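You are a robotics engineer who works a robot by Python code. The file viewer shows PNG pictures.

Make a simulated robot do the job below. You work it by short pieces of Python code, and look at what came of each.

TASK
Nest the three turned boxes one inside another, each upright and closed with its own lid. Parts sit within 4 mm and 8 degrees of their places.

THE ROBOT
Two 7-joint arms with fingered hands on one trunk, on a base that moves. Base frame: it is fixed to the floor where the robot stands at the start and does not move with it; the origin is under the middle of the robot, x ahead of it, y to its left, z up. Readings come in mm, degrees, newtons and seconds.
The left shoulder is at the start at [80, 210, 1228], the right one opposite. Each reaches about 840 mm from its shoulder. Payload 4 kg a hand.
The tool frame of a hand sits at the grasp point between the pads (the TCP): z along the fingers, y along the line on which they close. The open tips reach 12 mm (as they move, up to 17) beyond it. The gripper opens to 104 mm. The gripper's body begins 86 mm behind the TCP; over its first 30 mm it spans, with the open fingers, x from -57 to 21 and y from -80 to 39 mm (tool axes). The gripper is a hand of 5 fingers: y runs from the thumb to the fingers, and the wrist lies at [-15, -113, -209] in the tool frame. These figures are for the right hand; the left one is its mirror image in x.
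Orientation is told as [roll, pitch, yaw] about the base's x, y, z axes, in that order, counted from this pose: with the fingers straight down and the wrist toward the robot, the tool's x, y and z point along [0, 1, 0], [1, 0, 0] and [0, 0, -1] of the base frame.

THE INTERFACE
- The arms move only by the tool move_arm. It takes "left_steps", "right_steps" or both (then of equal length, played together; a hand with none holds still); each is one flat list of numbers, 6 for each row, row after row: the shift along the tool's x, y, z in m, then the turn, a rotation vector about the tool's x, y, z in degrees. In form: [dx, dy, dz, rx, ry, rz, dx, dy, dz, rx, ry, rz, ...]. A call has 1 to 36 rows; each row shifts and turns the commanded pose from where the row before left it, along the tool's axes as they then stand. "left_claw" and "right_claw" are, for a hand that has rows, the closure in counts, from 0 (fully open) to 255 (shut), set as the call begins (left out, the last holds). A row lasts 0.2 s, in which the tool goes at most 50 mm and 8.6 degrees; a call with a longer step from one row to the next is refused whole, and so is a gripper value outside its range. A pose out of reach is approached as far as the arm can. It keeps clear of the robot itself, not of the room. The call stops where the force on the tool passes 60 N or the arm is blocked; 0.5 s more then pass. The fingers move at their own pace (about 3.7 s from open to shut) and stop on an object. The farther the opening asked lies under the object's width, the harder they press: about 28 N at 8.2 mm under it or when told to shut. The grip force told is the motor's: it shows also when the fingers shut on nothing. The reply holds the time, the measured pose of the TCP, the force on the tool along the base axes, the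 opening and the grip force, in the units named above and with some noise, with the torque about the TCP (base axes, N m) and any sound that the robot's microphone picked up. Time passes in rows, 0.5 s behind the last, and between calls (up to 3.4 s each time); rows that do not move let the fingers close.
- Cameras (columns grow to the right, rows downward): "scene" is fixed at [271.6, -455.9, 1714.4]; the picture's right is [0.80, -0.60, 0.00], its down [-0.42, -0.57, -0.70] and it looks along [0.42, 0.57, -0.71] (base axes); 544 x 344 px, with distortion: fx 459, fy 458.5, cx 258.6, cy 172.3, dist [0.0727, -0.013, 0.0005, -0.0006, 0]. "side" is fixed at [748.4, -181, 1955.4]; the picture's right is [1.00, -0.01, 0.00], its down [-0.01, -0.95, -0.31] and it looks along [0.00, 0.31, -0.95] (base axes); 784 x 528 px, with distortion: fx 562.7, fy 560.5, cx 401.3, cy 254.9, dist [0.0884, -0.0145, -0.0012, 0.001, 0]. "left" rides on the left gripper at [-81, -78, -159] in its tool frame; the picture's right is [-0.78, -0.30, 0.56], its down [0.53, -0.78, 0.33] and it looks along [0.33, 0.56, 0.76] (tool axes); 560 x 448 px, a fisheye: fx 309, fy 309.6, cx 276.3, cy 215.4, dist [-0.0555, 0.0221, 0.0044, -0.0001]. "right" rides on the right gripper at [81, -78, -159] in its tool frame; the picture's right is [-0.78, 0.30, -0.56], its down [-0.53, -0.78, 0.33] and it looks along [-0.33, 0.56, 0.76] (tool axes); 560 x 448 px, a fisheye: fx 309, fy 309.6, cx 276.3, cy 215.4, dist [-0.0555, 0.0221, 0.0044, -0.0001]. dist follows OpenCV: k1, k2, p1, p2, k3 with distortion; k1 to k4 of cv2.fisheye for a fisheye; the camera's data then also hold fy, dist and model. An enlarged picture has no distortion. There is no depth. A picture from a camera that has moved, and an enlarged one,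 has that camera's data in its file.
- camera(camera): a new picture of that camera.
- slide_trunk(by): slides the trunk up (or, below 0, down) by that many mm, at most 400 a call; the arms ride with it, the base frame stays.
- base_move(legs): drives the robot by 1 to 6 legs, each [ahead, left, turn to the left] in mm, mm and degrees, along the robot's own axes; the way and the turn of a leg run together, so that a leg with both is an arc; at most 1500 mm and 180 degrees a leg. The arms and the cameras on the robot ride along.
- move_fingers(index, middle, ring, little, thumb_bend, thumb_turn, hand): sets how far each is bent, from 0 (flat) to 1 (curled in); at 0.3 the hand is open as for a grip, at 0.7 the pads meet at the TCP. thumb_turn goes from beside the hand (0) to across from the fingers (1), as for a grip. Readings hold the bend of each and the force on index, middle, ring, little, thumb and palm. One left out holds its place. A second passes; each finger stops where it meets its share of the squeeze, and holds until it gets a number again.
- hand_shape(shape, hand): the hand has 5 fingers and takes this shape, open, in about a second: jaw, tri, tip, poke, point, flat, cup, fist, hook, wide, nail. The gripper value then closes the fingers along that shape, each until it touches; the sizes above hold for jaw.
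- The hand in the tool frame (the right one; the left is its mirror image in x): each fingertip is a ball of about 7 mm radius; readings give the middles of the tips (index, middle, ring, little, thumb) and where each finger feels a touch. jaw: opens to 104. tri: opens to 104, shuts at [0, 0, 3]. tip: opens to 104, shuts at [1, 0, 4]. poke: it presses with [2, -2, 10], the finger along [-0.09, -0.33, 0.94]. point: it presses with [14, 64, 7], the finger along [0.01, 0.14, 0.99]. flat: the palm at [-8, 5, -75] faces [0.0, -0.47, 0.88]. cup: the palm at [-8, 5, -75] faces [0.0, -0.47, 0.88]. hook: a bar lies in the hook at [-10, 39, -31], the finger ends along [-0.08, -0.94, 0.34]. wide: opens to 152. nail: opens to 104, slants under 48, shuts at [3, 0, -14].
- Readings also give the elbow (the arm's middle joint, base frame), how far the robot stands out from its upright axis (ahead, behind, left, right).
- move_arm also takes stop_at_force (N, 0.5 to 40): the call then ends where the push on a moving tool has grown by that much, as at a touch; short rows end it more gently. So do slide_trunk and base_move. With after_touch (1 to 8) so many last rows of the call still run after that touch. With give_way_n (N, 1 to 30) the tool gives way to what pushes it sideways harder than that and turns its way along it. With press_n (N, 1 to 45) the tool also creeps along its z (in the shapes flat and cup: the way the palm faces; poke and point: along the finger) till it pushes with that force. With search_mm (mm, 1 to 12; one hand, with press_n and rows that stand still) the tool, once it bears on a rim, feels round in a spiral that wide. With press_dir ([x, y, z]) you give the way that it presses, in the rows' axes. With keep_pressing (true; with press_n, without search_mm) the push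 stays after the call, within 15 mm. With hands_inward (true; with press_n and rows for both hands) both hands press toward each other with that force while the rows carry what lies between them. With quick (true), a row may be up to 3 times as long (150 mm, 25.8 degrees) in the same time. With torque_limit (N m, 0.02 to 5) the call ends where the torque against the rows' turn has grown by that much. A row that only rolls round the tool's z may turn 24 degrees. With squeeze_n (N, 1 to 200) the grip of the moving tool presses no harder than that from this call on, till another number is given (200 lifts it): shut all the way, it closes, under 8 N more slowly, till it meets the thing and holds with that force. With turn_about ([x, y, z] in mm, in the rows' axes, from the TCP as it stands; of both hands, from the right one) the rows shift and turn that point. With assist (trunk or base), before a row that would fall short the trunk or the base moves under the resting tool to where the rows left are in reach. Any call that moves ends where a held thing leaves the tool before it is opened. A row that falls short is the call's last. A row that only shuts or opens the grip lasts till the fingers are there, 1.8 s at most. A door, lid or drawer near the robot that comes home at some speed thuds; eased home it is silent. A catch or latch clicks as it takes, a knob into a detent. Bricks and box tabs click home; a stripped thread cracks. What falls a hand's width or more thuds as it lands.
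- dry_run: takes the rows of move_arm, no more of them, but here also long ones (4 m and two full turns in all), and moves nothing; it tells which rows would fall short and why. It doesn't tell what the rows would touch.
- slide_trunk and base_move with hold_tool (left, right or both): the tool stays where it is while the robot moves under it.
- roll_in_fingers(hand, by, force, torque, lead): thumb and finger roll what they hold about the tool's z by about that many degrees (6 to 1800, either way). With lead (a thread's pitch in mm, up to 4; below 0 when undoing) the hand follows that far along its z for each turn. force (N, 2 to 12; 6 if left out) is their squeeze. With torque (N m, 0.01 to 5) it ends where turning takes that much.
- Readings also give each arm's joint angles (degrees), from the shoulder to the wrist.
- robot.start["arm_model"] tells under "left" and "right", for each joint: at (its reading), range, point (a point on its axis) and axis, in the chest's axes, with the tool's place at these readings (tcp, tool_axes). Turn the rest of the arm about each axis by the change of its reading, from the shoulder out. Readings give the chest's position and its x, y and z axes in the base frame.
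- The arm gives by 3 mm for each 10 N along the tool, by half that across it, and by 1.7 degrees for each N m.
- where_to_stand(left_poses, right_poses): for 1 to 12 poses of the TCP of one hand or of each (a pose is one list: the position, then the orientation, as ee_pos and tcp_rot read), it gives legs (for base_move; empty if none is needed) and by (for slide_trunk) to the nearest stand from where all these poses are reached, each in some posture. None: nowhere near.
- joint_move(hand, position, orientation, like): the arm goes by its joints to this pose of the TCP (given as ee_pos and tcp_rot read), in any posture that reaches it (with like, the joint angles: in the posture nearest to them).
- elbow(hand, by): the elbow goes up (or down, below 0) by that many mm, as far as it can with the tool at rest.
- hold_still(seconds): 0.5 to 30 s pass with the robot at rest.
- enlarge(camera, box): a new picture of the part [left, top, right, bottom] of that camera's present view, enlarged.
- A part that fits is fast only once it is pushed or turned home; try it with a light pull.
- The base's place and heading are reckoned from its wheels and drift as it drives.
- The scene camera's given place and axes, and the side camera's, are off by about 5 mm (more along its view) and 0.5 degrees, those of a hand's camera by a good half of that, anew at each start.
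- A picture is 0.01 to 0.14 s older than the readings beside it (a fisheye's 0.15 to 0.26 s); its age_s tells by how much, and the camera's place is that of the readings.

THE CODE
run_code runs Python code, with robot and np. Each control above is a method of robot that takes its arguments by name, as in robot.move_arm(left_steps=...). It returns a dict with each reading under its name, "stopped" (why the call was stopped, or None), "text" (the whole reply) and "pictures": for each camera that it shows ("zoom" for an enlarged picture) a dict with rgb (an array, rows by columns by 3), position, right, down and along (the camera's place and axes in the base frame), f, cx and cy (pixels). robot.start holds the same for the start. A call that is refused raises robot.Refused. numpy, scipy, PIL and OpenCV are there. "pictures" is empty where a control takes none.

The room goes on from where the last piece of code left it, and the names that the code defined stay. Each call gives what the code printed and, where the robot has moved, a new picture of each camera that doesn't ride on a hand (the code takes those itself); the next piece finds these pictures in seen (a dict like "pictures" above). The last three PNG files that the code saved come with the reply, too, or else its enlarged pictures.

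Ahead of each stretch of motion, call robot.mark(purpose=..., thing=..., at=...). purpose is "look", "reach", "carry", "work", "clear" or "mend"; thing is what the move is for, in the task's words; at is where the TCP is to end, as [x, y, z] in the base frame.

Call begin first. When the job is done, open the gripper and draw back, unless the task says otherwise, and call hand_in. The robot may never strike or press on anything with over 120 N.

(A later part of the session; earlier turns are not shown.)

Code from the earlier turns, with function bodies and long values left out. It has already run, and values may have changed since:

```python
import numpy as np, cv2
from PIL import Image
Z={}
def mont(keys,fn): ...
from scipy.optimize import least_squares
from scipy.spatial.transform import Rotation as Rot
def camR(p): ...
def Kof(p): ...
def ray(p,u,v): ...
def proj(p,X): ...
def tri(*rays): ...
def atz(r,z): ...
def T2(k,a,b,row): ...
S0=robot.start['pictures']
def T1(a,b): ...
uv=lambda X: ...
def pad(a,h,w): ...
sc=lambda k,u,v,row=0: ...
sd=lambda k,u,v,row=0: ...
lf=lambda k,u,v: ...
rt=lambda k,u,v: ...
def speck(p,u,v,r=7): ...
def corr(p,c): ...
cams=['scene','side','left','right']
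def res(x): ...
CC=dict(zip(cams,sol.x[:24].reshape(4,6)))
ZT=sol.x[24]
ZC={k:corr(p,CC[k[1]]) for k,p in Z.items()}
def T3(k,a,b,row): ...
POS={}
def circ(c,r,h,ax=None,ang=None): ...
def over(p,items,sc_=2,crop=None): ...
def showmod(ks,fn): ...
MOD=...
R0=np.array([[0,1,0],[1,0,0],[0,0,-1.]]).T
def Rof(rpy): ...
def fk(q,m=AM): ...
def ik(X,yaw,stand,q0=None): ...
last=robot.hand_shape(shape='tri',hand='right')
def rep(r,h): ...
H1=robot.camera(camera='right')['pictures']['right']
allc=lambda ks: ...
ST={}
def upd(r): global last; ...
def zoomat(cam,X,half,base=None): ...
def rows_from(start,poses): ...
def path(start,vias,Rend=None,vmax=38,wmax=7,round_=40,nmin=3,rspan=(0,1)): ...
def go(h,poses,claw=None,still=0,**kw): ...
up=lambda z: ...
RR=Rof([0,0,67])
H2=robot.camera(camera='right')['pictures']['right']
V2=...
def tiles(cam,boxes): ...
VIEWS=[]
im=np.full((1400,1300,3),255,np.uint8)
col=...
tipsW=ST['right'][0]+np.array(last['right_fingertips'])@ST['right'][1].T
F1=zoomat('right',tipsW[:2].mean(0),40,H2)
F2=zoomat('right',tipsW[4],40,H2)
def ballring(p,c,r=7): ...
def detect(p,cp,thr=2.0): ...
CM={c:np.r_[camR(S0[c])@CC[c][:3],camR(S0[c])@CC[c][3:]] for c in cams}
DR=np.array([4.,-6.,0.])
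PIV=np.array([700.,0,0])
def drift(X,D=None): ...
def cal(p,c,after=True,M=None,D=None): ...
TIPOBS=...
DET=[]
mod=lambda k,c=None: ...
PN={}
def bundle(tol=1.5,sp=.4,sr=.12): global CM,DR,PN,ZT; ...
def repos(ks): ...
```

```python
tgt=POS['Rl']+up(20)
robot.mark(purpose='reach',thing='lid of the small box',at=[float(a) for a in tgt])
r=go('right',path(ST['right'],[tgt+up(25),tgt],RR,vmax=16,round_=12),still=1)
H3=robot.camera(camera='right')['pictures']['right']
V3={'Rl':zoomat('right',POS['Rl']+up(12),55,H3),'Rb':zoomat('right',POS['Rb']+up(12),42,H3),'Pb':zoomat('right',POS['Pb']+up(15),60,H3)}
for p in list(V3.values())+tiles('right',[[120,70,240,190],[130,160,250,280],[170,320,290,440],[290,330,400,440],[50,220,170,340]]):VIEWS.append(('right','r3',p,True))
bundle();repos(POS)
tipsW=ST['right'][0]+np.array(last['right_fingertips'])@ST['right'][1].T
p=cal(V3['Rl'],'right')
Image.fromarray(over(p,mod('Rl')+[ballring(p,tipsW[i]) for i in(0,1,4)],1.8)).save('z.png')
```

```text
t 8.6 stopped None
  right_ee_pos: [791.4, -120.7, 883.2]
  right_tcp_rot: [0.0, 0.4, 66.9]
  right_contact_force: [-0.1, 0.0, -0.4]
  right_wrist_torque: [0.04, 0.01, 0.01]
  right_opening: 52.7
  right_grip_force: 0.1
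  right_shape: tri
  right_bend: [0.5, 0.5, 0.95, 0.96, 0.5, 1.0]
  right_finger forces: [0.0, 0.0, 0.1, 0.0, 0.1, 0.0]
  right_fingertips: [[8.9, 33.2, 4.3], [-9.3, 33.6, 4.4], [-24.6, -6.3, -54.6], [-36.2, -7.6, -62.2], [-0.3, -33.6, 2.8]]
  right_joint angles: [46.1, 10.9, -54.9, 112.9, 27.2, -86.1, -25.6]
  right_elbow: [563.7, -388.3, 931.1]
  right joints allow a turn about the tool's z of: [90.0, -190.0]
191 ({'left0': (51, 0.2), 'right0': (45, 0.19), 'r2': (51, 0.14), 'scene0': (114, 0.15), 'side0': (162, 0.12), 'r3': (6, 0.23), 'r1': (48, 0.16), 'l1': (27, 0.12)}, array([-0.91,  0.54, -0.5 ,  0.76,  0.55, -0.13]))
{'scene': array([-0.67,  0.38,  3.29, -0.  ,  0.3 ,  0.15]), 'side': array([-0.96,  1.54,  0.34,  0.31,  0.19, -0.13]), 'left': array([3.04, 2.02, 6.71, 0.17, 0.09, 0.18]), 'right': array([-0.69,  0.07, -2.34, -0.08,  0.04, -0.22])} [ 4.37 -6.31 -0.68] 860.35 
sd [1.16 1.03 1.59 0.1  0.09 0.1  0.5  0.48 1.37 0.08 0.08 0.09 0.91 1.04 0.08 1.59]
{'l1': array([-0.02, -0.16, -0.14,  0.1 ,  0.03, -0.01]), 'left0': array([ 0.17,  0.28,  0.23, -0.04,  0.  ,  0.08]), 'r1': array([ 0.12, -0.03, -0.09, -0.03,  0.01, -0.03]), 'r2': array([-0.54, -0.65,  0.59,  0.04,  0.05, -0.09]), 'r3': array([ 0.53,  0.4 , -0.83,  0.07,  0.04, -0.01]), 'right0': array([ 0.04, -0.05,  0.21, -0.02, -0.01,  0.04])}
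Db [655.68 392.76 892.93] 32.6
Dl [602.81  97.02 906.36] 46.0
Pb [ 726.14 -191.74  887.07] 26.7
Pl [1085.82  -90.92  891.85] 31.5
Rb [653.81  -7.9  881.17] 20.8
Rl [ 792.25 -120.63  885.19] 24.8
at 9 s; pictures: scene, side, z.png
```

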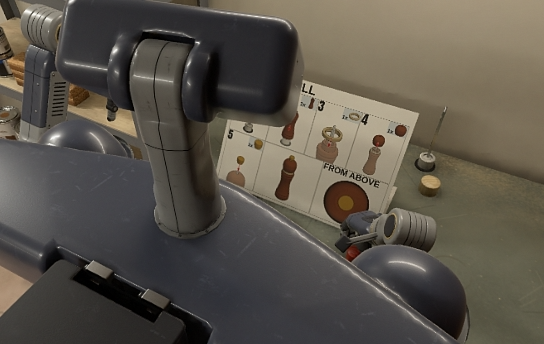

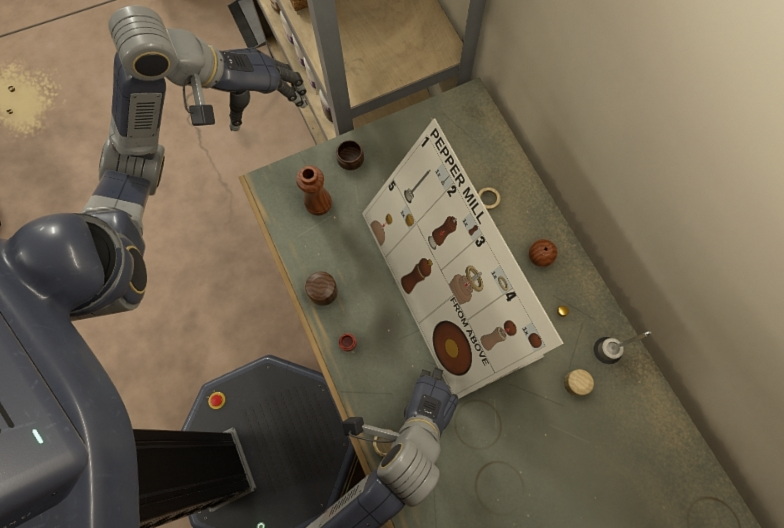

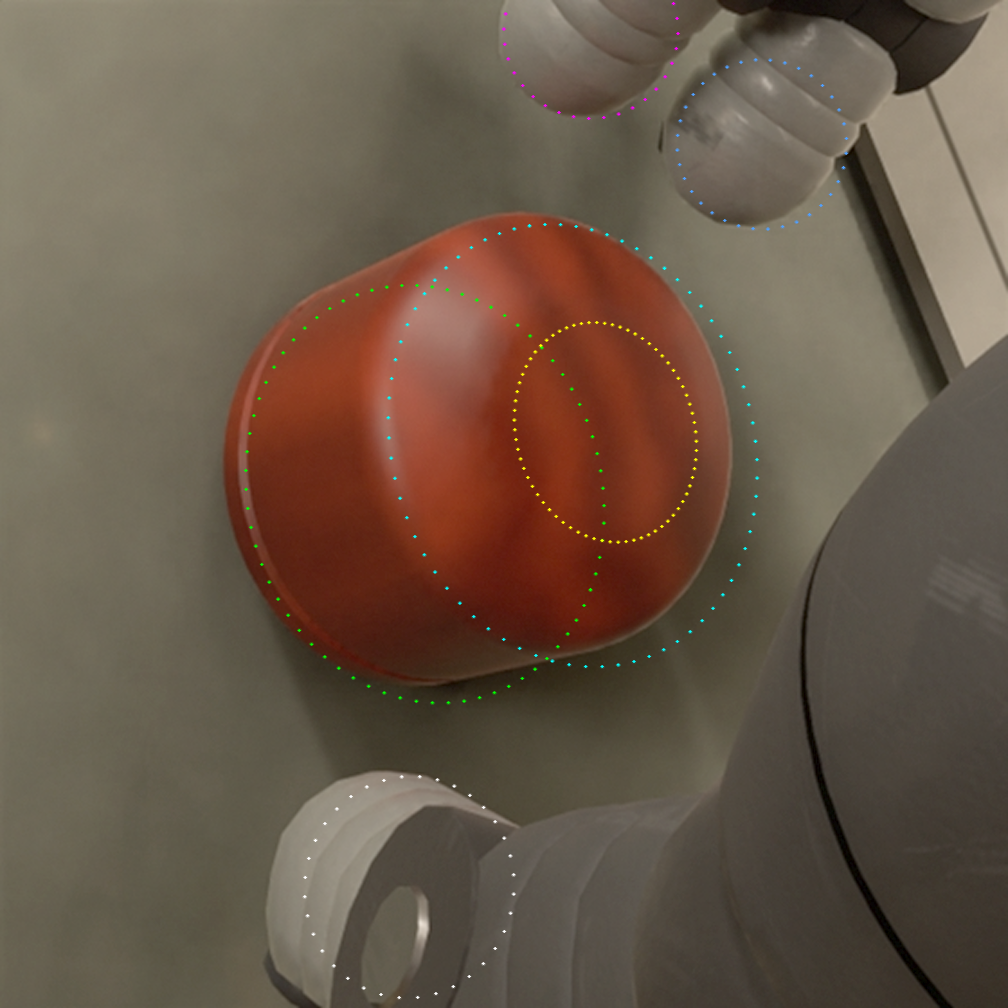

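```python
R=ST['right'][1];print(R.T@(H3['position']-ST['right'][0]),np.degrees(Rot.from_matrix(R.T@camR(H3).T).as_rotvec()))
rr=robot.camera(camera='right');print(rr['text'],rr['pictures']['right']['position'],H3['position'],V3['Rl']['position'],rr['pictures']['right']['age_s'])
PN['r3']=np.zeros(6)
bundle(4.0,sp=.8,sr=.2);bundle(2.0,sp=.8,sr=.2);bundle(1.2,sp=.6,sr=.15);repos(POS)
p=cal(V3['Rl'],'right',M=CM['right']+PN['r3'])
Image.fromarray(over(p,mod('Rl'),1.5)).save('z.png')
```

```text
[  81.21  -77.81 -157.06] [-38.52  38.36 143.57]
taken [ 686.6 -159.4 1040.8] [ 686.6 -159.4 1040.8] [ 686.6 -159.4 1040.8] 0.198
200 ({'left0': (53, 0.3), 'right0': (45, 0.19), 'r2': (54, 0.32), 'scene0': (119, 0.24), 'side0': (166, 0.2), 'r3': (23, 0.48), 'r1': (50, 0.3), 'l1': (27, 0.12)}, array([-0.83,  0.53, -0.45,  0.71,  0.67, -0.37]))
{'scene': array([-1.23,  0.12,  3.69,  0.  ,  0.3 ,  0.12]), 'side': array([-1.99,  3.18,  0.15,  0.42,  0.22, -0.16]), 'left': array([2.31, 1.57, 5.8 , 0.09, 0.07, 0.16]), 'right': array([-0.43,  0.1 , -3.04, -0.07, -0.05, -0.18])} [ 4.17 -6.43 -0.7 ] 861.06 
sd [1.3  1.22 1.75 0.13 0.12 0.13 0.54 0.55 1.53 0.1  0.1  0.11 1.25 1.25 0.12 1.86]
{'l1': array([ 0.18, -0.2 , -0.03,  0.1 ,  0.04,  0.07]), 'left0': array([ 0.32,  0.56,  0.33, -0.01,  0.04,  0.1 ]), 'r1': array([-0.02, -0.01, -0.15, -0.03,  0.03, -0.04]), 'r2': array([-1.03, -1.21,  0.65,  0.04,  0.15, -0.12]), 'r3': array([ 2.08,  0.52, -2.09,  0.1 , -0.1 ,  0.01]), 'right0': array([-0.17, -0.18,  0.83,  0.02,  0.03, -0.01])}
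196 ({'left0': (53, 0.24), 'right0': (45, 0.19), 'r2': (53, 0.13), 'scene0': (117, 0.19), 'side0': (164, 0.14), 'r3': (27, 0.12), 'r1': (48, 0.16), 'l1': (27, 0.12)}, array([-0.87,  0.47, -0.48,  0.66,  0.63, -0.33]))
{'scene': array([-0.78,  0.12,  3.07, -0.  ,  0.3 ,  0.14]), 'side': array([-0.73,  1.34, -0.26,  0.32,  0.19, -0.13]), 'left': array([2.26, 1.98, 6.43, 0.12, 0.06, 0.16]), 'right': array([-0.59,  0.05, -2.73, -0.1 ,  0.  , -0.19])} [ 3.87 -6.31 -0.7 ] 860.28 
sd [1.3  1.23 1.76 0.13 0.12 0.13 0.54 0.54 1.52 0.1  0.1  0.11 1.22 1.25 0.12 1.84]
{'l1': array([ 0.16, -0.17, -0.08,  0.12,  0.04,  0.06]), 'left0': array([0.33, 0.62, 0.41, 0.01, 0.03, 0.1 ]), 'r1': array([ 0.04, -0.11, -0.01, -0.03,  0.03, -0.05]), 'r2': array([-0.99, -1.02,  0.83,  0.05,  0.1 , -0.11]), 'r3': array([ 1.6 ,  0.43, -2.31,  0.03,  0.03, -0.03]), 'right0': array([ 0.02, -0.09,  0.64,  0.02,  0.01,  0.01])}
191 ({'left0': (51, 0.2), 'right0': (45, 0.19), 'r2': (53, 0.13), 'scene0': (112, 0.13), 'side0': (161, 0.12), 'r3': (27, 0.12), 'r1': (47, 0.14), 'l1': (27, 0.12)}, array([-0.9 ,  0.47, -0.47,  0.69,  0.55, -0.11]))
{'scene': array([-0.71,  0.5 ,  2.69,  0.02,  0.32,  0.15]), 'side': array([-0.88,  1.37, -0.69,  0.32,  0.24, -0.13]), 'left': array([2.2 , 2.39, 7.2 , 0.15, 0.07, 0.18]), 'right': array([-0.6 ,  0.09, -2.08, -0.09,  0.02, -0.2 ])} [ 3.47 -5.99 -0.68] 859.34 
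sd [1.22 1.16 1.69 0.11 0.11 0.11 0.51 0.51 1.45 0.09 0.08 0.1  1.08 1.15 0.1  1.74]
{'l1': array([ 0.03, -0.17, -0.1 ,  0.1 ,  0.03,  0.02]), 'left0': array([ 0.24,  0.47,  0.3 , -0.01,  0.02,  0.09]), 'r1': array([ 0.18, -0.04,  0.02, -0.  ,  0.01, -0.02]), 'r2': array([-1.11, -1.  ,  0.88,  0.04,  0.08, -0.1 ]), 'r3': array([ 1.39,  0.46, -2.19,  0.03,  0.02, -0.02]), 'right0': array([-0.  , -0.06,  0.5 ,  0.  ,  0.01,  0.03])}
Db [655.57 394.17 892.1 ] 32.8
Dl [602.53  97.91 905.49] 46.2
Pb [ 726.04 -191.36  886.11] 26.8
Pl [1086.49  -90.41  890.92] 31.6
Rb [653.62  -7.18 880.23] 20.9
Rl [ 792.29 -120.13  884.26] 24.9
at 9 s; pictures: z.png
```

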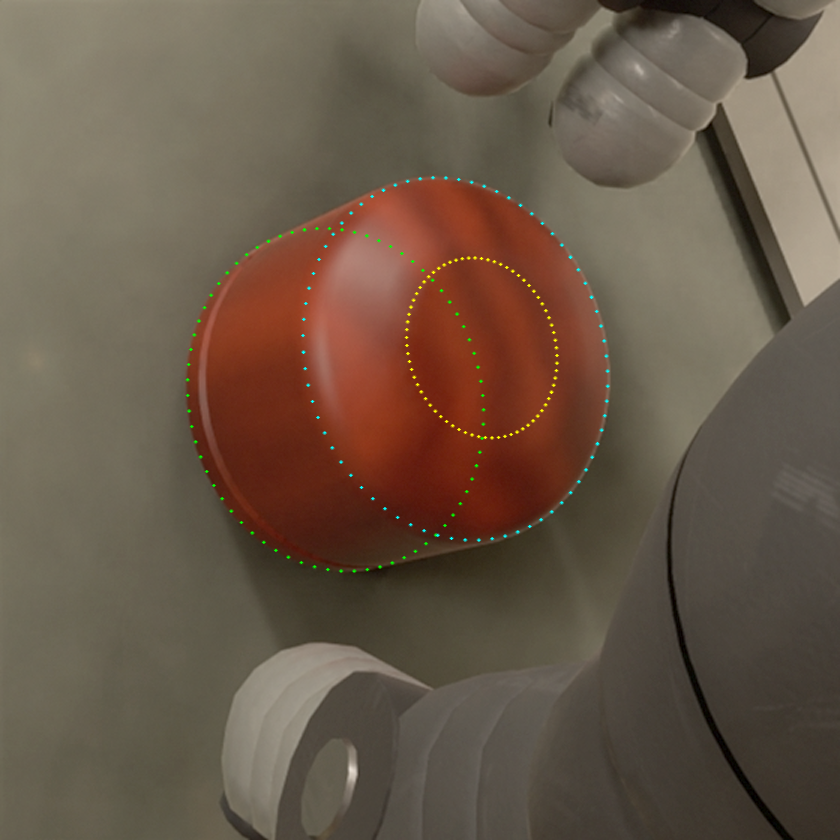

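```python
MT={'right':(np.array([80.8,-77.7,-159.2]),Rot.from_rotvec(np.radians([-38.55,38.42,143.58])).as_matrix())}
def tcp_of(p,h):
    t,Q=MT[h];R=camR(p).T@Q.T;return p['position']-R@t,R
def rpy(R): return Rot.from_matrix(R@R0.T).as_euler('xyz',degrees=True)
X,R=tcp_of(H3,'right');print(X,rpy(R));ST['right']=(X,R)
tgt=POS['Rl']+up(20)-RR@np.array([-.2,.9,0]);print(tgt)
r=go('right',[(tgt,RR)],claw=255,squeeze_n=18,still=7)
H4=robot.camera(camera='right')['pictures']['right'];X,R=tcp_of(H4,'right');print(X,rpy(R))
V4={'Rl':zoomat('right',POS['Rl']+up(12),55,H4)}
for p in list(V4.values())+tiles('right',[[50,70,170,190],[120,70,240,190],[130,160,250,280],[170,320,290,440],[290,330,400,440],[50,220,170,340]]):VIEWS.append(('right','r4',p,True))
Image.fromarray(over(cal(V4['Rl'],'right'),mod('Rl'),1.6)).save('z.png')
```

```text
[ 790.91 -120.74  881.  ] [-0.    0.45 66.92]
[ 791.76 -120.88  879.34]
t 10.7 stopped None
  right_ee_pos: [793.3, -121.2, 880.1]
  right_tcp_rot: [0.1, -0.3, 67.3]
  right_contact_force: [0.5, -0.4, 0.2]
  right_mean force: [0.08, 0.3, 0.15]
  right_wrist_torque: [0.03, -0.01, 0.01]
  right_opening: 25.0
  right_grip_force: 16.7
  right_shape: tri
  right_bend: [0.61, 0.62, 1.0, 1.0, 0.59, 1.0]
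  right_finger forces: [7.6, 7.1, 0.0, 0.0, 14.2, 0.1]
  right_fingertips: [[9.1, 19.1, 3.8], [-8.5, 18.2, 4.2], [-24.4, -6.0, -61.8], [-36.2, -6.9, -67.5], [0.1, -22.7, 4.1]]
  right_touch: [[7.4, 15.1, 3.4], [-7.6, 13.7, 3.9], -, -, [1.1, -16.9, 2.9]]
  right_joint angles: [46.7, 10.1, -54.6, 112.7, 27.8, -85.4, -27.2]
  right_elbow: [555.8, -387.7, 930.4]
  right joints allow a turn about the tool's z of: [90.0, -190.0]
[ 792.53 -123.2   880.12] [ 0.09 -0.33 67.34]
at 11 s; pictures: scene, side, z.png
```

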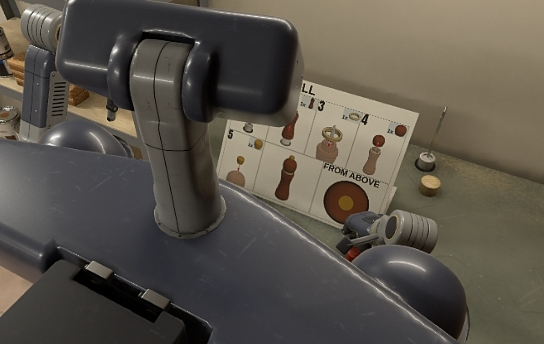

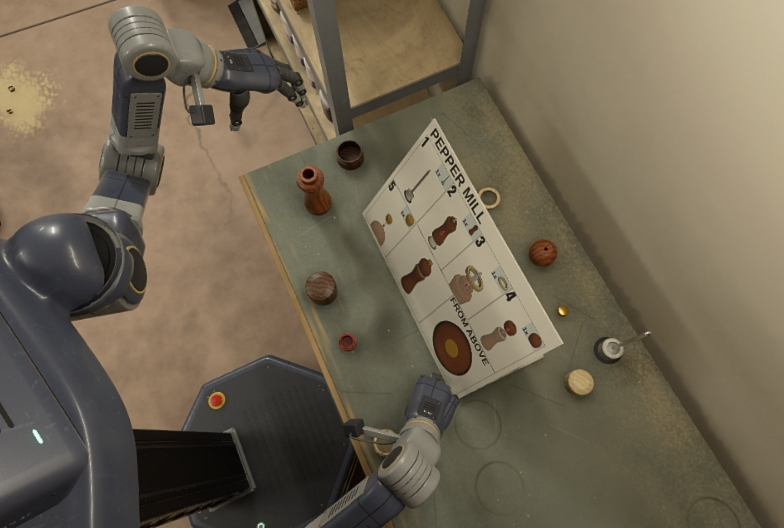

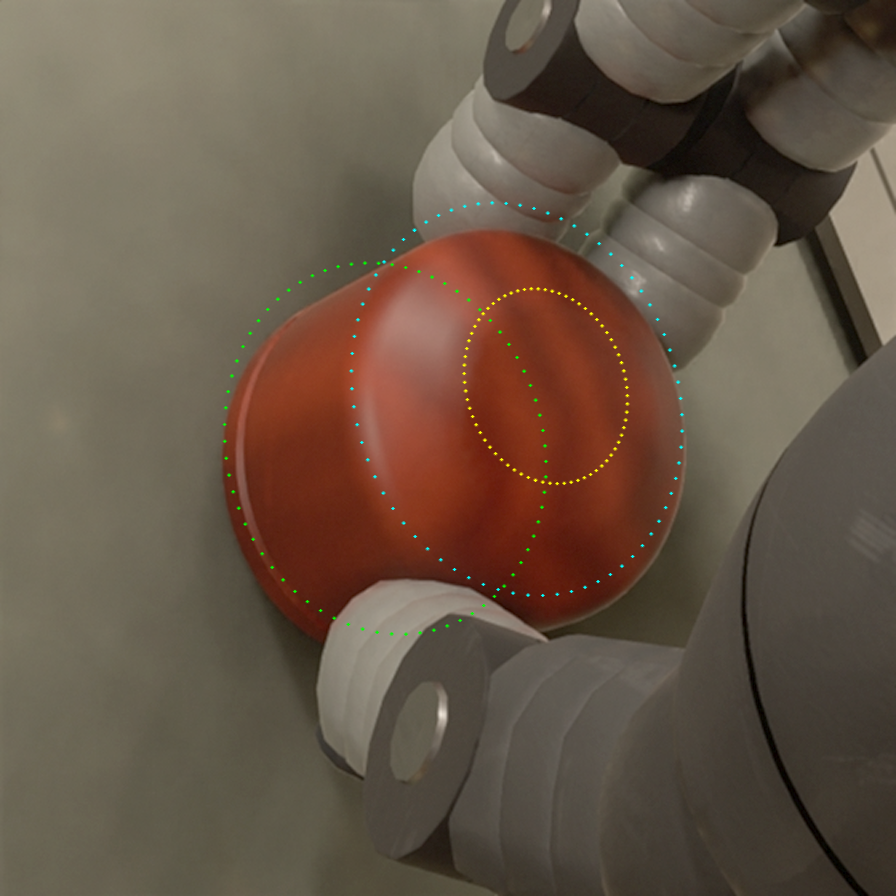

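```python
from scipy.spatial import ConvexHull
from scipy.ndimage import map_coordinates
bundle(3.0,sp=.8,sr=.15);bundle(1.2,sp=.8,sr=.15);repos(POS)
PROF={'Rl':[(16.6,0),(16.6,19.5),(16.3,21.3),(15,22.6),(8,25)],'Pl':[(23.1,0),(23.1,28.5),(22.8,30.3),(21.5,31.6),(12.5,34)],'Dl':[(29.5,0),(29.5,39.5),(29.2,41.3),(28,42.6),(16,46)]}
def tiltR(t): return Rot.from_rotvec(np.radians([t[0],t[1],0])).as_matrix()
ANG=np.linspace(0,2*np.pi,240,endpoint=False)
def outline(p,prof,x,n=160):
    q=proj(p,np.vstack([circ(x[:3],r,h,tiltR(x[3:5]),ANG) for r,h in prof]));hl=ConvexHull(q);return q[hl.vertices],hl.equations
def samples(poly,n=160):
    P=np.vstack([poly,poly[:1]]);S=np.r_[0,np.cumsum(np.linalg.norm(np.diff(P,axis=0),axis=1))];t=np.linspace(0,S[-1],n,endpoint=False)
    Q=np.c_[np.interp(t,S,P[:,0]),np.interp(t,S,P[:,1])];T=np.roll(Q,-1,0)-np.roll(Q,1,0);T/=np.linalg.norm(T,axis=1)[:,None];return Q,np.c_[T[:,1],-T[:,0]]
def feat(p,kind):
    g=cv2.GaussianBlur(p['rgb'].astype(np.float32),(0,0),1.0)+8
    if kind=='red': return np.log(g[...,0]/g[...,1])
    if kind=='pale': return np.log(g[...,0]/g[...,2])
    if kind=='hole': return -np.log(g.sum(2))
def edges(p,poly,kind,w,thr):
    F=feat(p,kind);Q,N=samples(poly);o=np.arange(-w,w+.01,.5);out=[];H,W=F.shape
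    for q,n in zip(Q,N):
        L=q+o[:,None]*n
        if L.min()<4 or L[:,0].max()>W-5 or L[:,1].max()>H-5: continue
        f=lambda d:map_coordinates(F,(L+d*n)[:,::-1].T,order=1);g=f(-1.5)-f(1.5);i=g.argmax()
        if g[i]>thr and 0<i<len(o)-1: out.append(L[i])
    return np.array(out)
def fit(p,prof,x0,kind,sig,ws=(30,12,6),thr=.08,keep=None):
    x=np.array(x0,float);sig=np.array(sig,float)
    for w in ws:
        E=edges(p,outline(p,prof,x)[0],kind,w,thr)
        if keep is not None:E=E[keep(E)]
        def f(y):
            eq=outline(p,prof,y)[1];return np.r_[(E@eq[:,:2].T+eq[:,2]).max(1)/1.5,(y-x0)/sig]
        so=least_squares(lambda d:f(x+d),np.zeros(5),loss='soft_l1',f_scale=1,diff_step=None,x_scale=np.minimum(sig,1));x=x+so.x
    e=so.fun[:-5]*1.5;print('fit',x,'n',len(E),'median px',round(float(np.median(np.abs(e))),2));return x,E
def drawfit(p,fits,extra=(),sc_=1.6):
    im=over(p,list(extra),sc_)
    for prof,x,E in fits:
        for u,v in samples(outline(p,prof,x)[0],90)[0]: cv2.circle(im,(int((u+.5)*sc_*16),int((v+.5)*sc_*16)),16,(255,255,255),-1,cv2.LINE_AA,4)
        for u,v in E: cv2.circle(im,(int((u+.5)*sc_*16),int((v+.5)*sc_*16)),14,(0,90,255),-1,cv2.LINE_AA,4)
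    return im
p=cal(V4['Rl'],'right',M=CM['right']+PN['r4'])
x,E=fit(p,PROF['Rl'],np.r_[POS['Rl'],0,0],'red',[10,10,3,5,5])
def true_tcp(p,h):
    m=CM[h];R=Rot.from_rotvec(np.radians(m[3:])).as_matrix()@camR(p);q=dict(p);q['position']=p['position']-R.T@m[:3];q['right'],q['down'],q['along']=R;return tcp_of(q,h)
X,R=true_tcp(p,'right');print('tcp seen',X,rpy(R));HELD=R.T@(x[:3]-X);print('lid bottom in tool',HELD,'axis',R.T@tiltR(x[3:])[:,2])
Image.fromarray(drawfit(p,[(PROF['Rl'],x,E)])).save('z.png')
```

```text
200 ({'left0': (53, 0.31), 'right0': (46, 0.2), 'r2': (54, 0.13), 'scene0': (117, 0.19), 'side0': (165, 0.16), 'r3': (28, 0.11), 'r4': (33, 0.19), 'r1': (48, 0.16), 'l1': (27, 0.12)}, array([-0.88,  0.45, -0.48,  0.67,  0.55, -0.24]))
{'scene': array([-0.56,  0.21,  3.35, -0.01,  0.28,  0.12]), 'side': array([-0.41,  1.45,  0.25,  0.32,  0.16, -0.15]), 'left': array([2.74, 1.76, 6.27, 0.1 , 0.09, 0.17]), 'right': array([-0.6 ,  0.07, -2.39, -0.1 ,  0.01, -0.24])} [ 4.14 -6.74 -0.69] 860.14 
sd [1.29 1.16 1.7  0.11 0.11 0.12 0.5  0.51 1.48 0.08 0.08 0.1  1.14 1.21 0.1  1.71]
{'l1': array([ 0.3 , -0.21, -0.07,  0.08,  0.04,  0.03]), 'left0': array([ 0.27,  0.61,  0.39, -0.02,  0.01,  0.07]), 'r1': array([ 0.12,  0.04, -0.03, -0.02,  0.02, -0.04]), 'r2': array([-0.9 , -0.48,  0.6 ,  0.05,  0.07, -0.09]), 'r3': array([ 1.73,  0.94, -2.56,  0.03, -0.02, -0.01]), 'r4': array([-0.08, -1.42,  0.3 , -0.06,  0.04, -0.02]), 'right0': array([-0.03, -0.01,  0.7 ,  0.04, -0.  ,  0.03])}
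194 ({'left0': (51, 0.21), 'right0': (46, 0.2), 'r2': (54, 0.13), 'scene0': (112, 0.13), 'side0': (161, 0.12), 'r3': (28, 0.11), 'r4': (32, 0.17), 'r1': (47, 0.14), 'l1': (27, 0.12)}, array([-0.91,  0.44, -0.48,  0.68,  0.49, -0.09]))
{'scene': array([-0.34,  0.64,  3.06,  0.01,  0.29,  0.12]), 'side': array([-0.86,  1.46, -0.19,  0.32,  0.22, -0.16]), 'left': array([2.68, 2.  , 6.9 , 0.12, 0.07, 0.16]), 'right': array([-0.59,  0.08, -1.93, -0.1 ,  0.01, -0.24])} [ 3.75 -6.5  -0.68] 859.5 
sd [1.29 1.17 1.71 0.11 0.11 0.12 0.5  0.51 1.49 0.08 0.08 0.1  1.14 1.21 0.1  1.71]
{'l1': array([ 0.23, -0.2 , -0.11,  0.08,  0.04,  0.02]), 'left0': array([ 0.33,  0.66,  0.45, -0.01,  0.01,  0.08]), 'r1': array([ 0.4 ,  0.07, -0.01,  0.02,  0.01, -0.02]), 'r2': array([-0.94, -0.54,  0.65,  0.05,  0.07, -0.1 ]), 'r3': array([ 1.66,  0.92, -2.48,  0.03, -0.01, -0.02]), 'r4': array([-0.22, -1.47,  0.34, -0.08,  0.06, -0.03]), 'right0': array([-0.  , -0.1 ,  0.64,  0.04,  0.  ,  0.04])}
Db [655.44 393.23 892.21] 32.7
Dl [602.63  97.12 905.61] 46.1
Pb [ 726.26 -191.89  886.26] 26.8
Pl [1086.41  -90.76  891.06] 31.6
Rb [653.75  -7.87 880.37] 20.9
Rl [ 792.42 -120.66  884.4 ] 24.9
fit [ 792.34 -121.64  859.99   -1.     -2.55] n 135 median px 0.91
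tcp seen [ 792.45 -121.96  880.31] [ 0.   -0.29 67.3 ]
lid bottom in tool [ 0.22  0.15 20.32] axis [ 0.05  0.   -1.  ]
at 11 s; pictures: z.png
```

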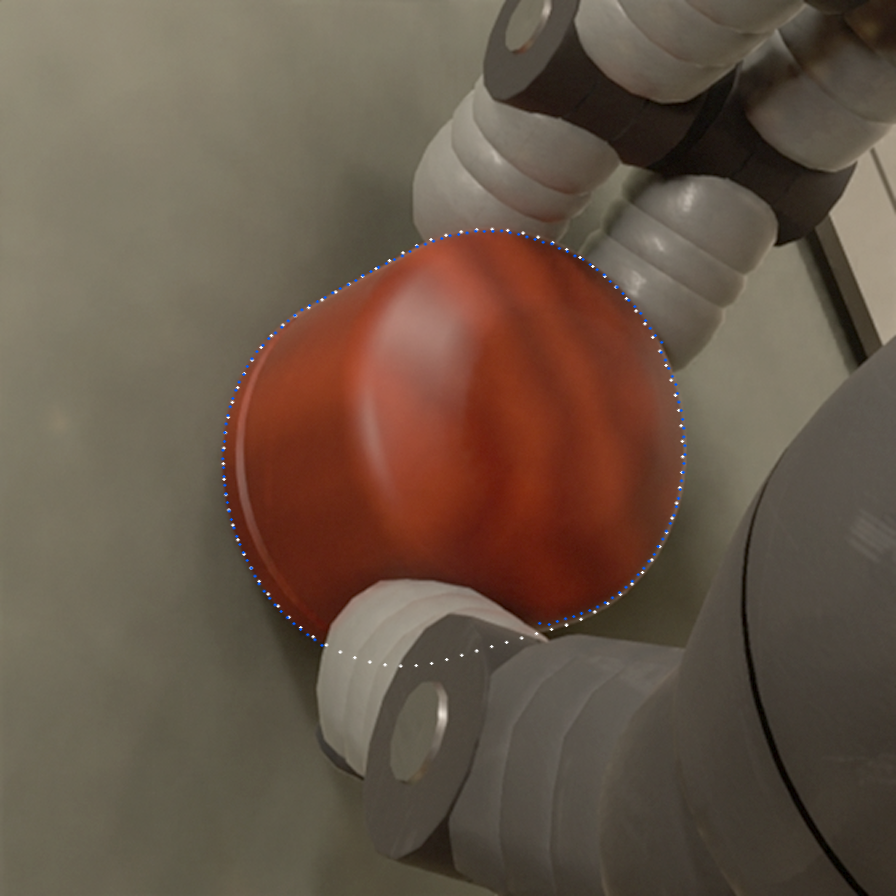

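```python
p3=cal(V3['Rl'],'right',M=CM['right']+PN['r3']);fit(p3,PROF['Rl'],np.r_[POS['Rl'],0,0],'red',[10,10,3,5,5])
for pid,H in(('r2',H2),('r3',H3),('r4',H4)):
    X,R=true_tcp(cal(H,'right',M=CM['right']+PN[pid]),'right');print(pid,X,rpy(R))
tgt=POS['Rb']+up(21+8+20.3)
robot.mark(purpose='carry',thing='lid of the small box',at=[float(a) for a in POS['Rb']+up(35.3)])
p0=ST['right'][0]
r=go('right',path(ST['right'],[p0+up(48),tgt+up(18),tgt],RR,vmax=30,round_=30),still=3)
def snap(h,pid,items,boxes):
    H=robot.camera(camera=h)['pictures'][h];Vv={k:zoomat(h,X,half,cal(H,h)) for k,(X,half) in items.items()}
    for p in list(Vv.values())+tiles(h,boxes):VIEWS.append((h,pid,p,True))
    Vv['full']=H;return Vv
V5=snap('right','r5',{'m':(POS['Rb']+up(28),60)},[[60,60,200,200],[200,50,340,190],[60,190,200,330],[160,310,290,440],[280,320,400,440]])
X,R=tcp_of(V5['full'],'right');print('cam tcp',X,rpy(R),'target',tgt)
Image.fromarray(V5['full']['rgb']).save('h.png')
Image.fromarray(over(cal(V5['m'],'right'),mod('Rb')[:4],1.6)).save('z.png')
```

```text
fit [ 792.4  -120.72  859.91   -0.01   -1.78] n 157 median px 0.74
r2 [ 789.95 -112.78  930.99] [-0.27 -0.11 66.94]
r3 [ 791.13 -122.46  883.52] [ 0.01  0.44 66.96]
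r4 [ 792.45 -121.96  880.31] [ 0.   -0.29 67.3 ]
t 12.1 stopped stopped in row 6 (right hand): the held thing left the tool; the commanded pose is now the measured one
  right_ee_pos: [726.1, -67.2, 927.4]
  right_tcp_rot: [0.0, -0.2, 67.3]
  right_contact_force: [-0.2, -0.7, 0.7]
  right_wrist_torque: [0.01, 0.01, -0.01]
  right_opening: 7.4
  right_grip_force: 0.1
  right_shape: tri
  right_bend: [0.68, 0.69, 0.96, 0.97, 0.67, 1.0]
  right_finger forces: [0.0, 0.0, 0.1, 0.1, 0.0, 0.0]
  right_fingertips: [[8.0, 10.1, 4.1], [-9.4, 9.1, 2.6], [-23.9, -7.2, -57.3], [-36.4, -8.4, -63.2], [0.4, -10.3, 1.6]]
  right_joint angles: [30.8, 16.1, -58.8, 121.1, 20.5, -91.0, -3.9]
  right_elbow: [596.5, -383.4, 934.7]
  right joints allow a turn about the tool's z of: [60.0, -210.0]
  heard: thud
  stopped in row 6 (right hand): the held thing left the tool; the commanded pose is now the measured one
cam tcp [726.57 -66.89 927.08] [ 0.06 -0.26 67.28] target [653.75  -7.87 908.8 ]
at 13 s; pictures: scene, side, h.png, z.png
```

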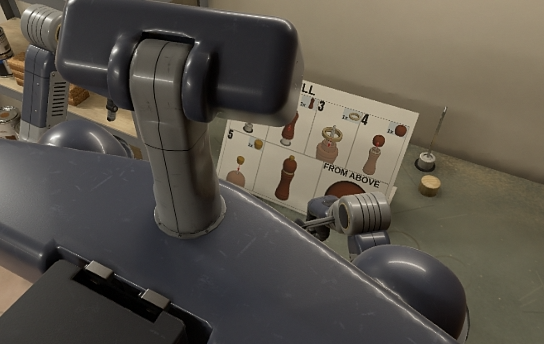

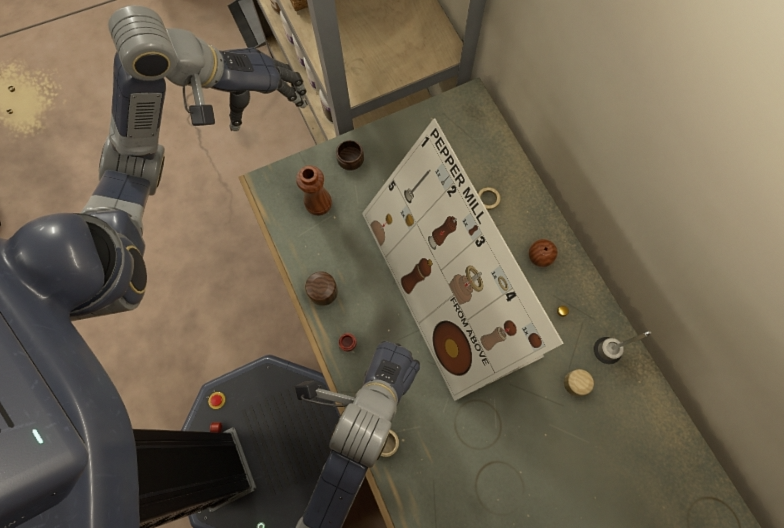

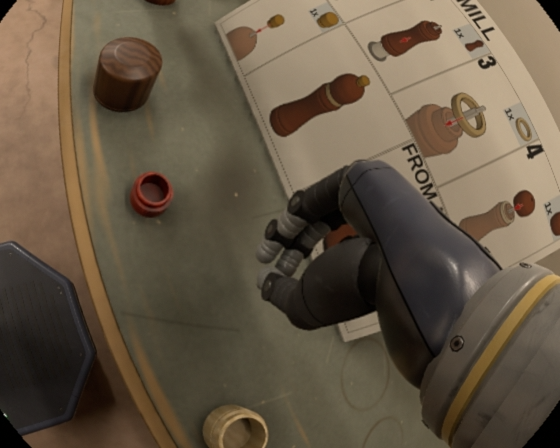

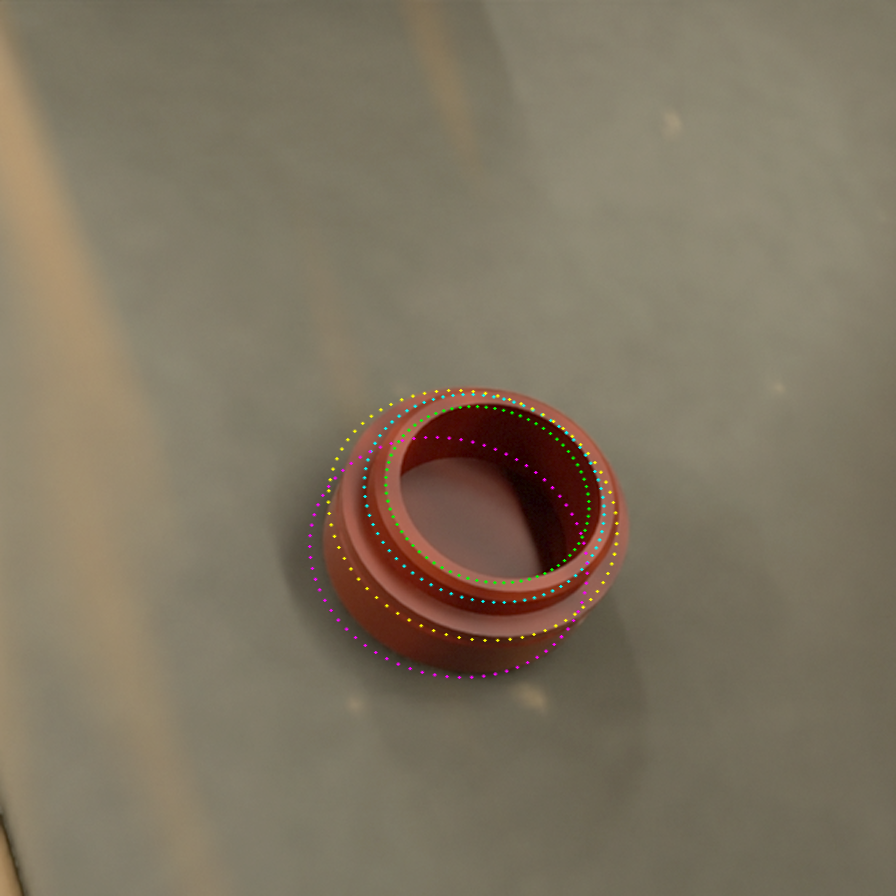

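```python
A=robot.enlarge(camera='side',box=[171,397,261,457])['pictures']['zoom']
B=robot.enlarge(camera='side',box=[120,340,400,528])['pictures']['zoom']
L=robot.camera(camera='left')['pictures']['left']
Image.fromarray(A['rgb']).save('a.png');Image.fromarray(B['rgb']).save('b.png');Image.fromarray(over(L,[],1.6)).save('h.png')
print(last['text'])
```

```text
clock: 12.1
left_ee_pos: [541.8, 340.4, 1124.9]
left_tcp_rot: [-0.1, 0.2, 24.2]
left_contact_force: [0.8, -0.9, 0.3]
left_wrist_torque: [0.02, 0.0, -0.02]
left_opening: 104.0
left_grip_force: 0.1
left_shape: jaw
left_bend: [0.3, 0.3, 0.3, 0.3, 0.3, 0.97]
left_finger forces: [0.1, 0.1, 0.0, 0.1, 0.0, 0.0]
left_fingertips: [[-6.3, 57.6, 3.4], [10.7, 59.4, 4.3], [28.1, 59.8, 0.6], [43.1, 56.9, -18.9], [0.2, -58.9, 1.9]]
left_joint angles: [75.5, 60.9, -29.3, 110.6, 64.1, -115.3, 1.8]
left_elbow: [301.5, 272.2, 1065.1]
right_ee_pos: [726.1, -67.2, 927.4]
right_tcp_rot: [0.0, -0.2, 67.3]
right_contact_force: [-0.2, -0.7, 0.7]
right_wrist_torque: [0.01, 0.01, -0.01]
right_opening: 7.4
right_grip_force: 0.1
right_shape: tri
right_bend: [0.68, 0.69, 0.96, 0.97, 0.67, 1.0]
right_finger forces: [0.0, 0.0, 0.1, 0.1, 0.0, 0.0]
right_fingertips: [[8.0, 10.1, 4.1], [-9.4, 9.1, 2.6], [-23.9, -7.2, -57.3], [-36.4, -8.4, -63.2], [0.4, -10.3, 1.6]]
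right_joint angles: [30.8, 16.1, -58.8, 121.1, 20.5, -91.0, -3.9]
right_elbow: [596.5, -383.4, 934.7]
right joints allow a turn about the tool's z of: [60.0, -210.0]
trunk travel left (down, up): [-602.0, 238.0]
robot x, y, heading: [365.0, -196.6, 24.3]
stands out: [457.0, 270.0, 529.0, 326.0]
chest position: [367.7, -195.8, 1227.6]
chest axes: [[0.9116, 0.4111, -0.0016], [-0.4111, 0.9116, -0.0014], [0.0009, 0.002, 1.0]]
heard: thud
stopped in row 6 (right hand): the held thing left the tool; the commanded pose is now the measured one
at 13 s; pictures: a.png, b.png, h.png
```

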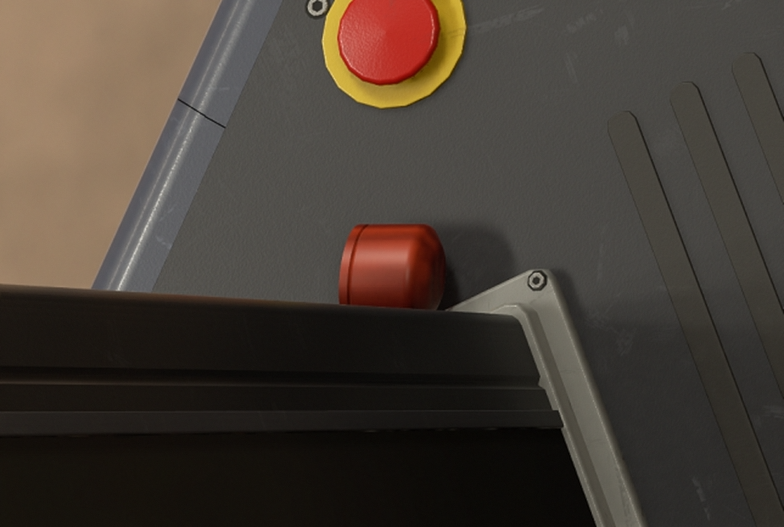

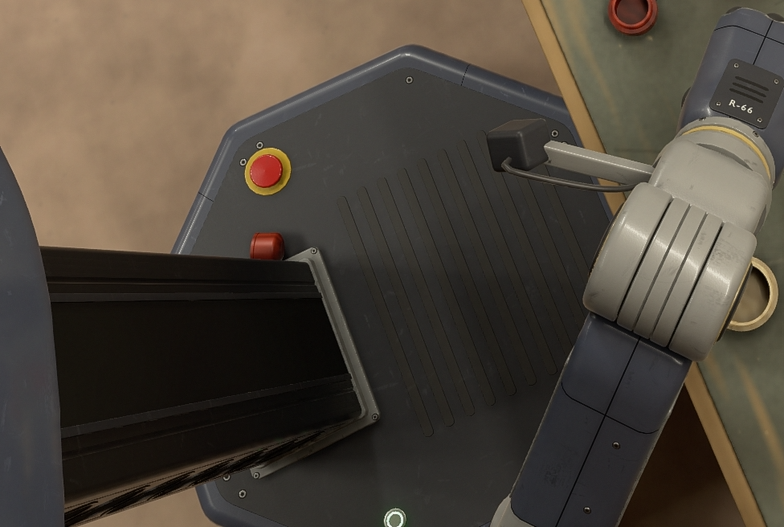

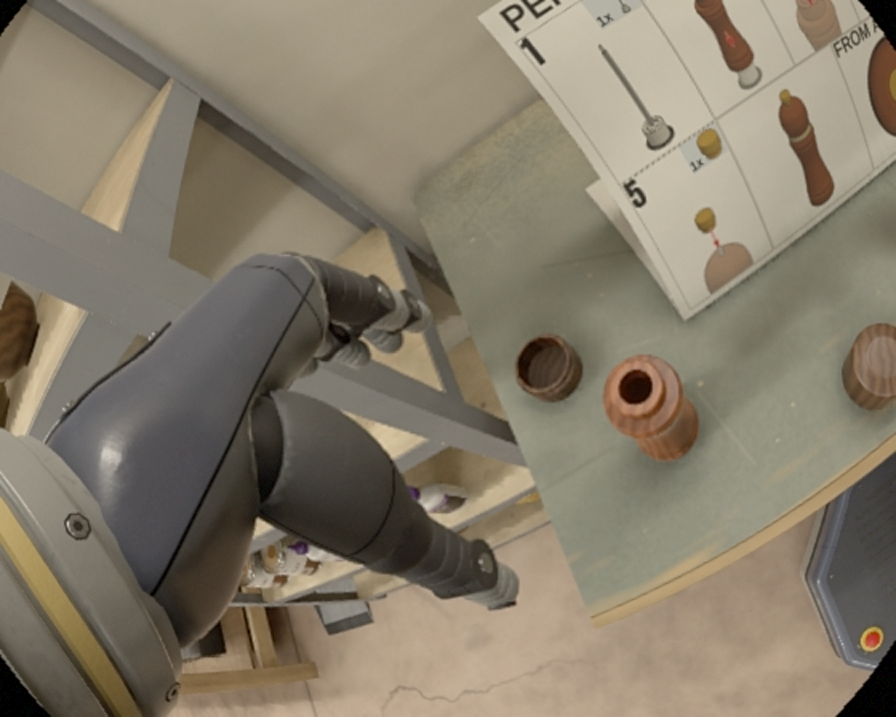

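```python
C=robot.enlarge(camera='left',box=[480,350,560,430])['pictures']['zoom']
D0=S0['side']
Image.fromarray(over(C,[],1.5)).save('c.png')
A2=robot.enlarge(camera='side',box=[160,380,280,460])['pictures']['zoom']
Image.fromarray(over(A2,[],1.8)).save('a.png')
Image.fromarray(cv2.resize(D0['rgb'][280:480,30:270],None,fx=5,fy=5,interpolation=cv2.INTER_CUBIC)).save('b.png')
```

```text
at 13 s; pictures: c.png, a.png, b.png
```

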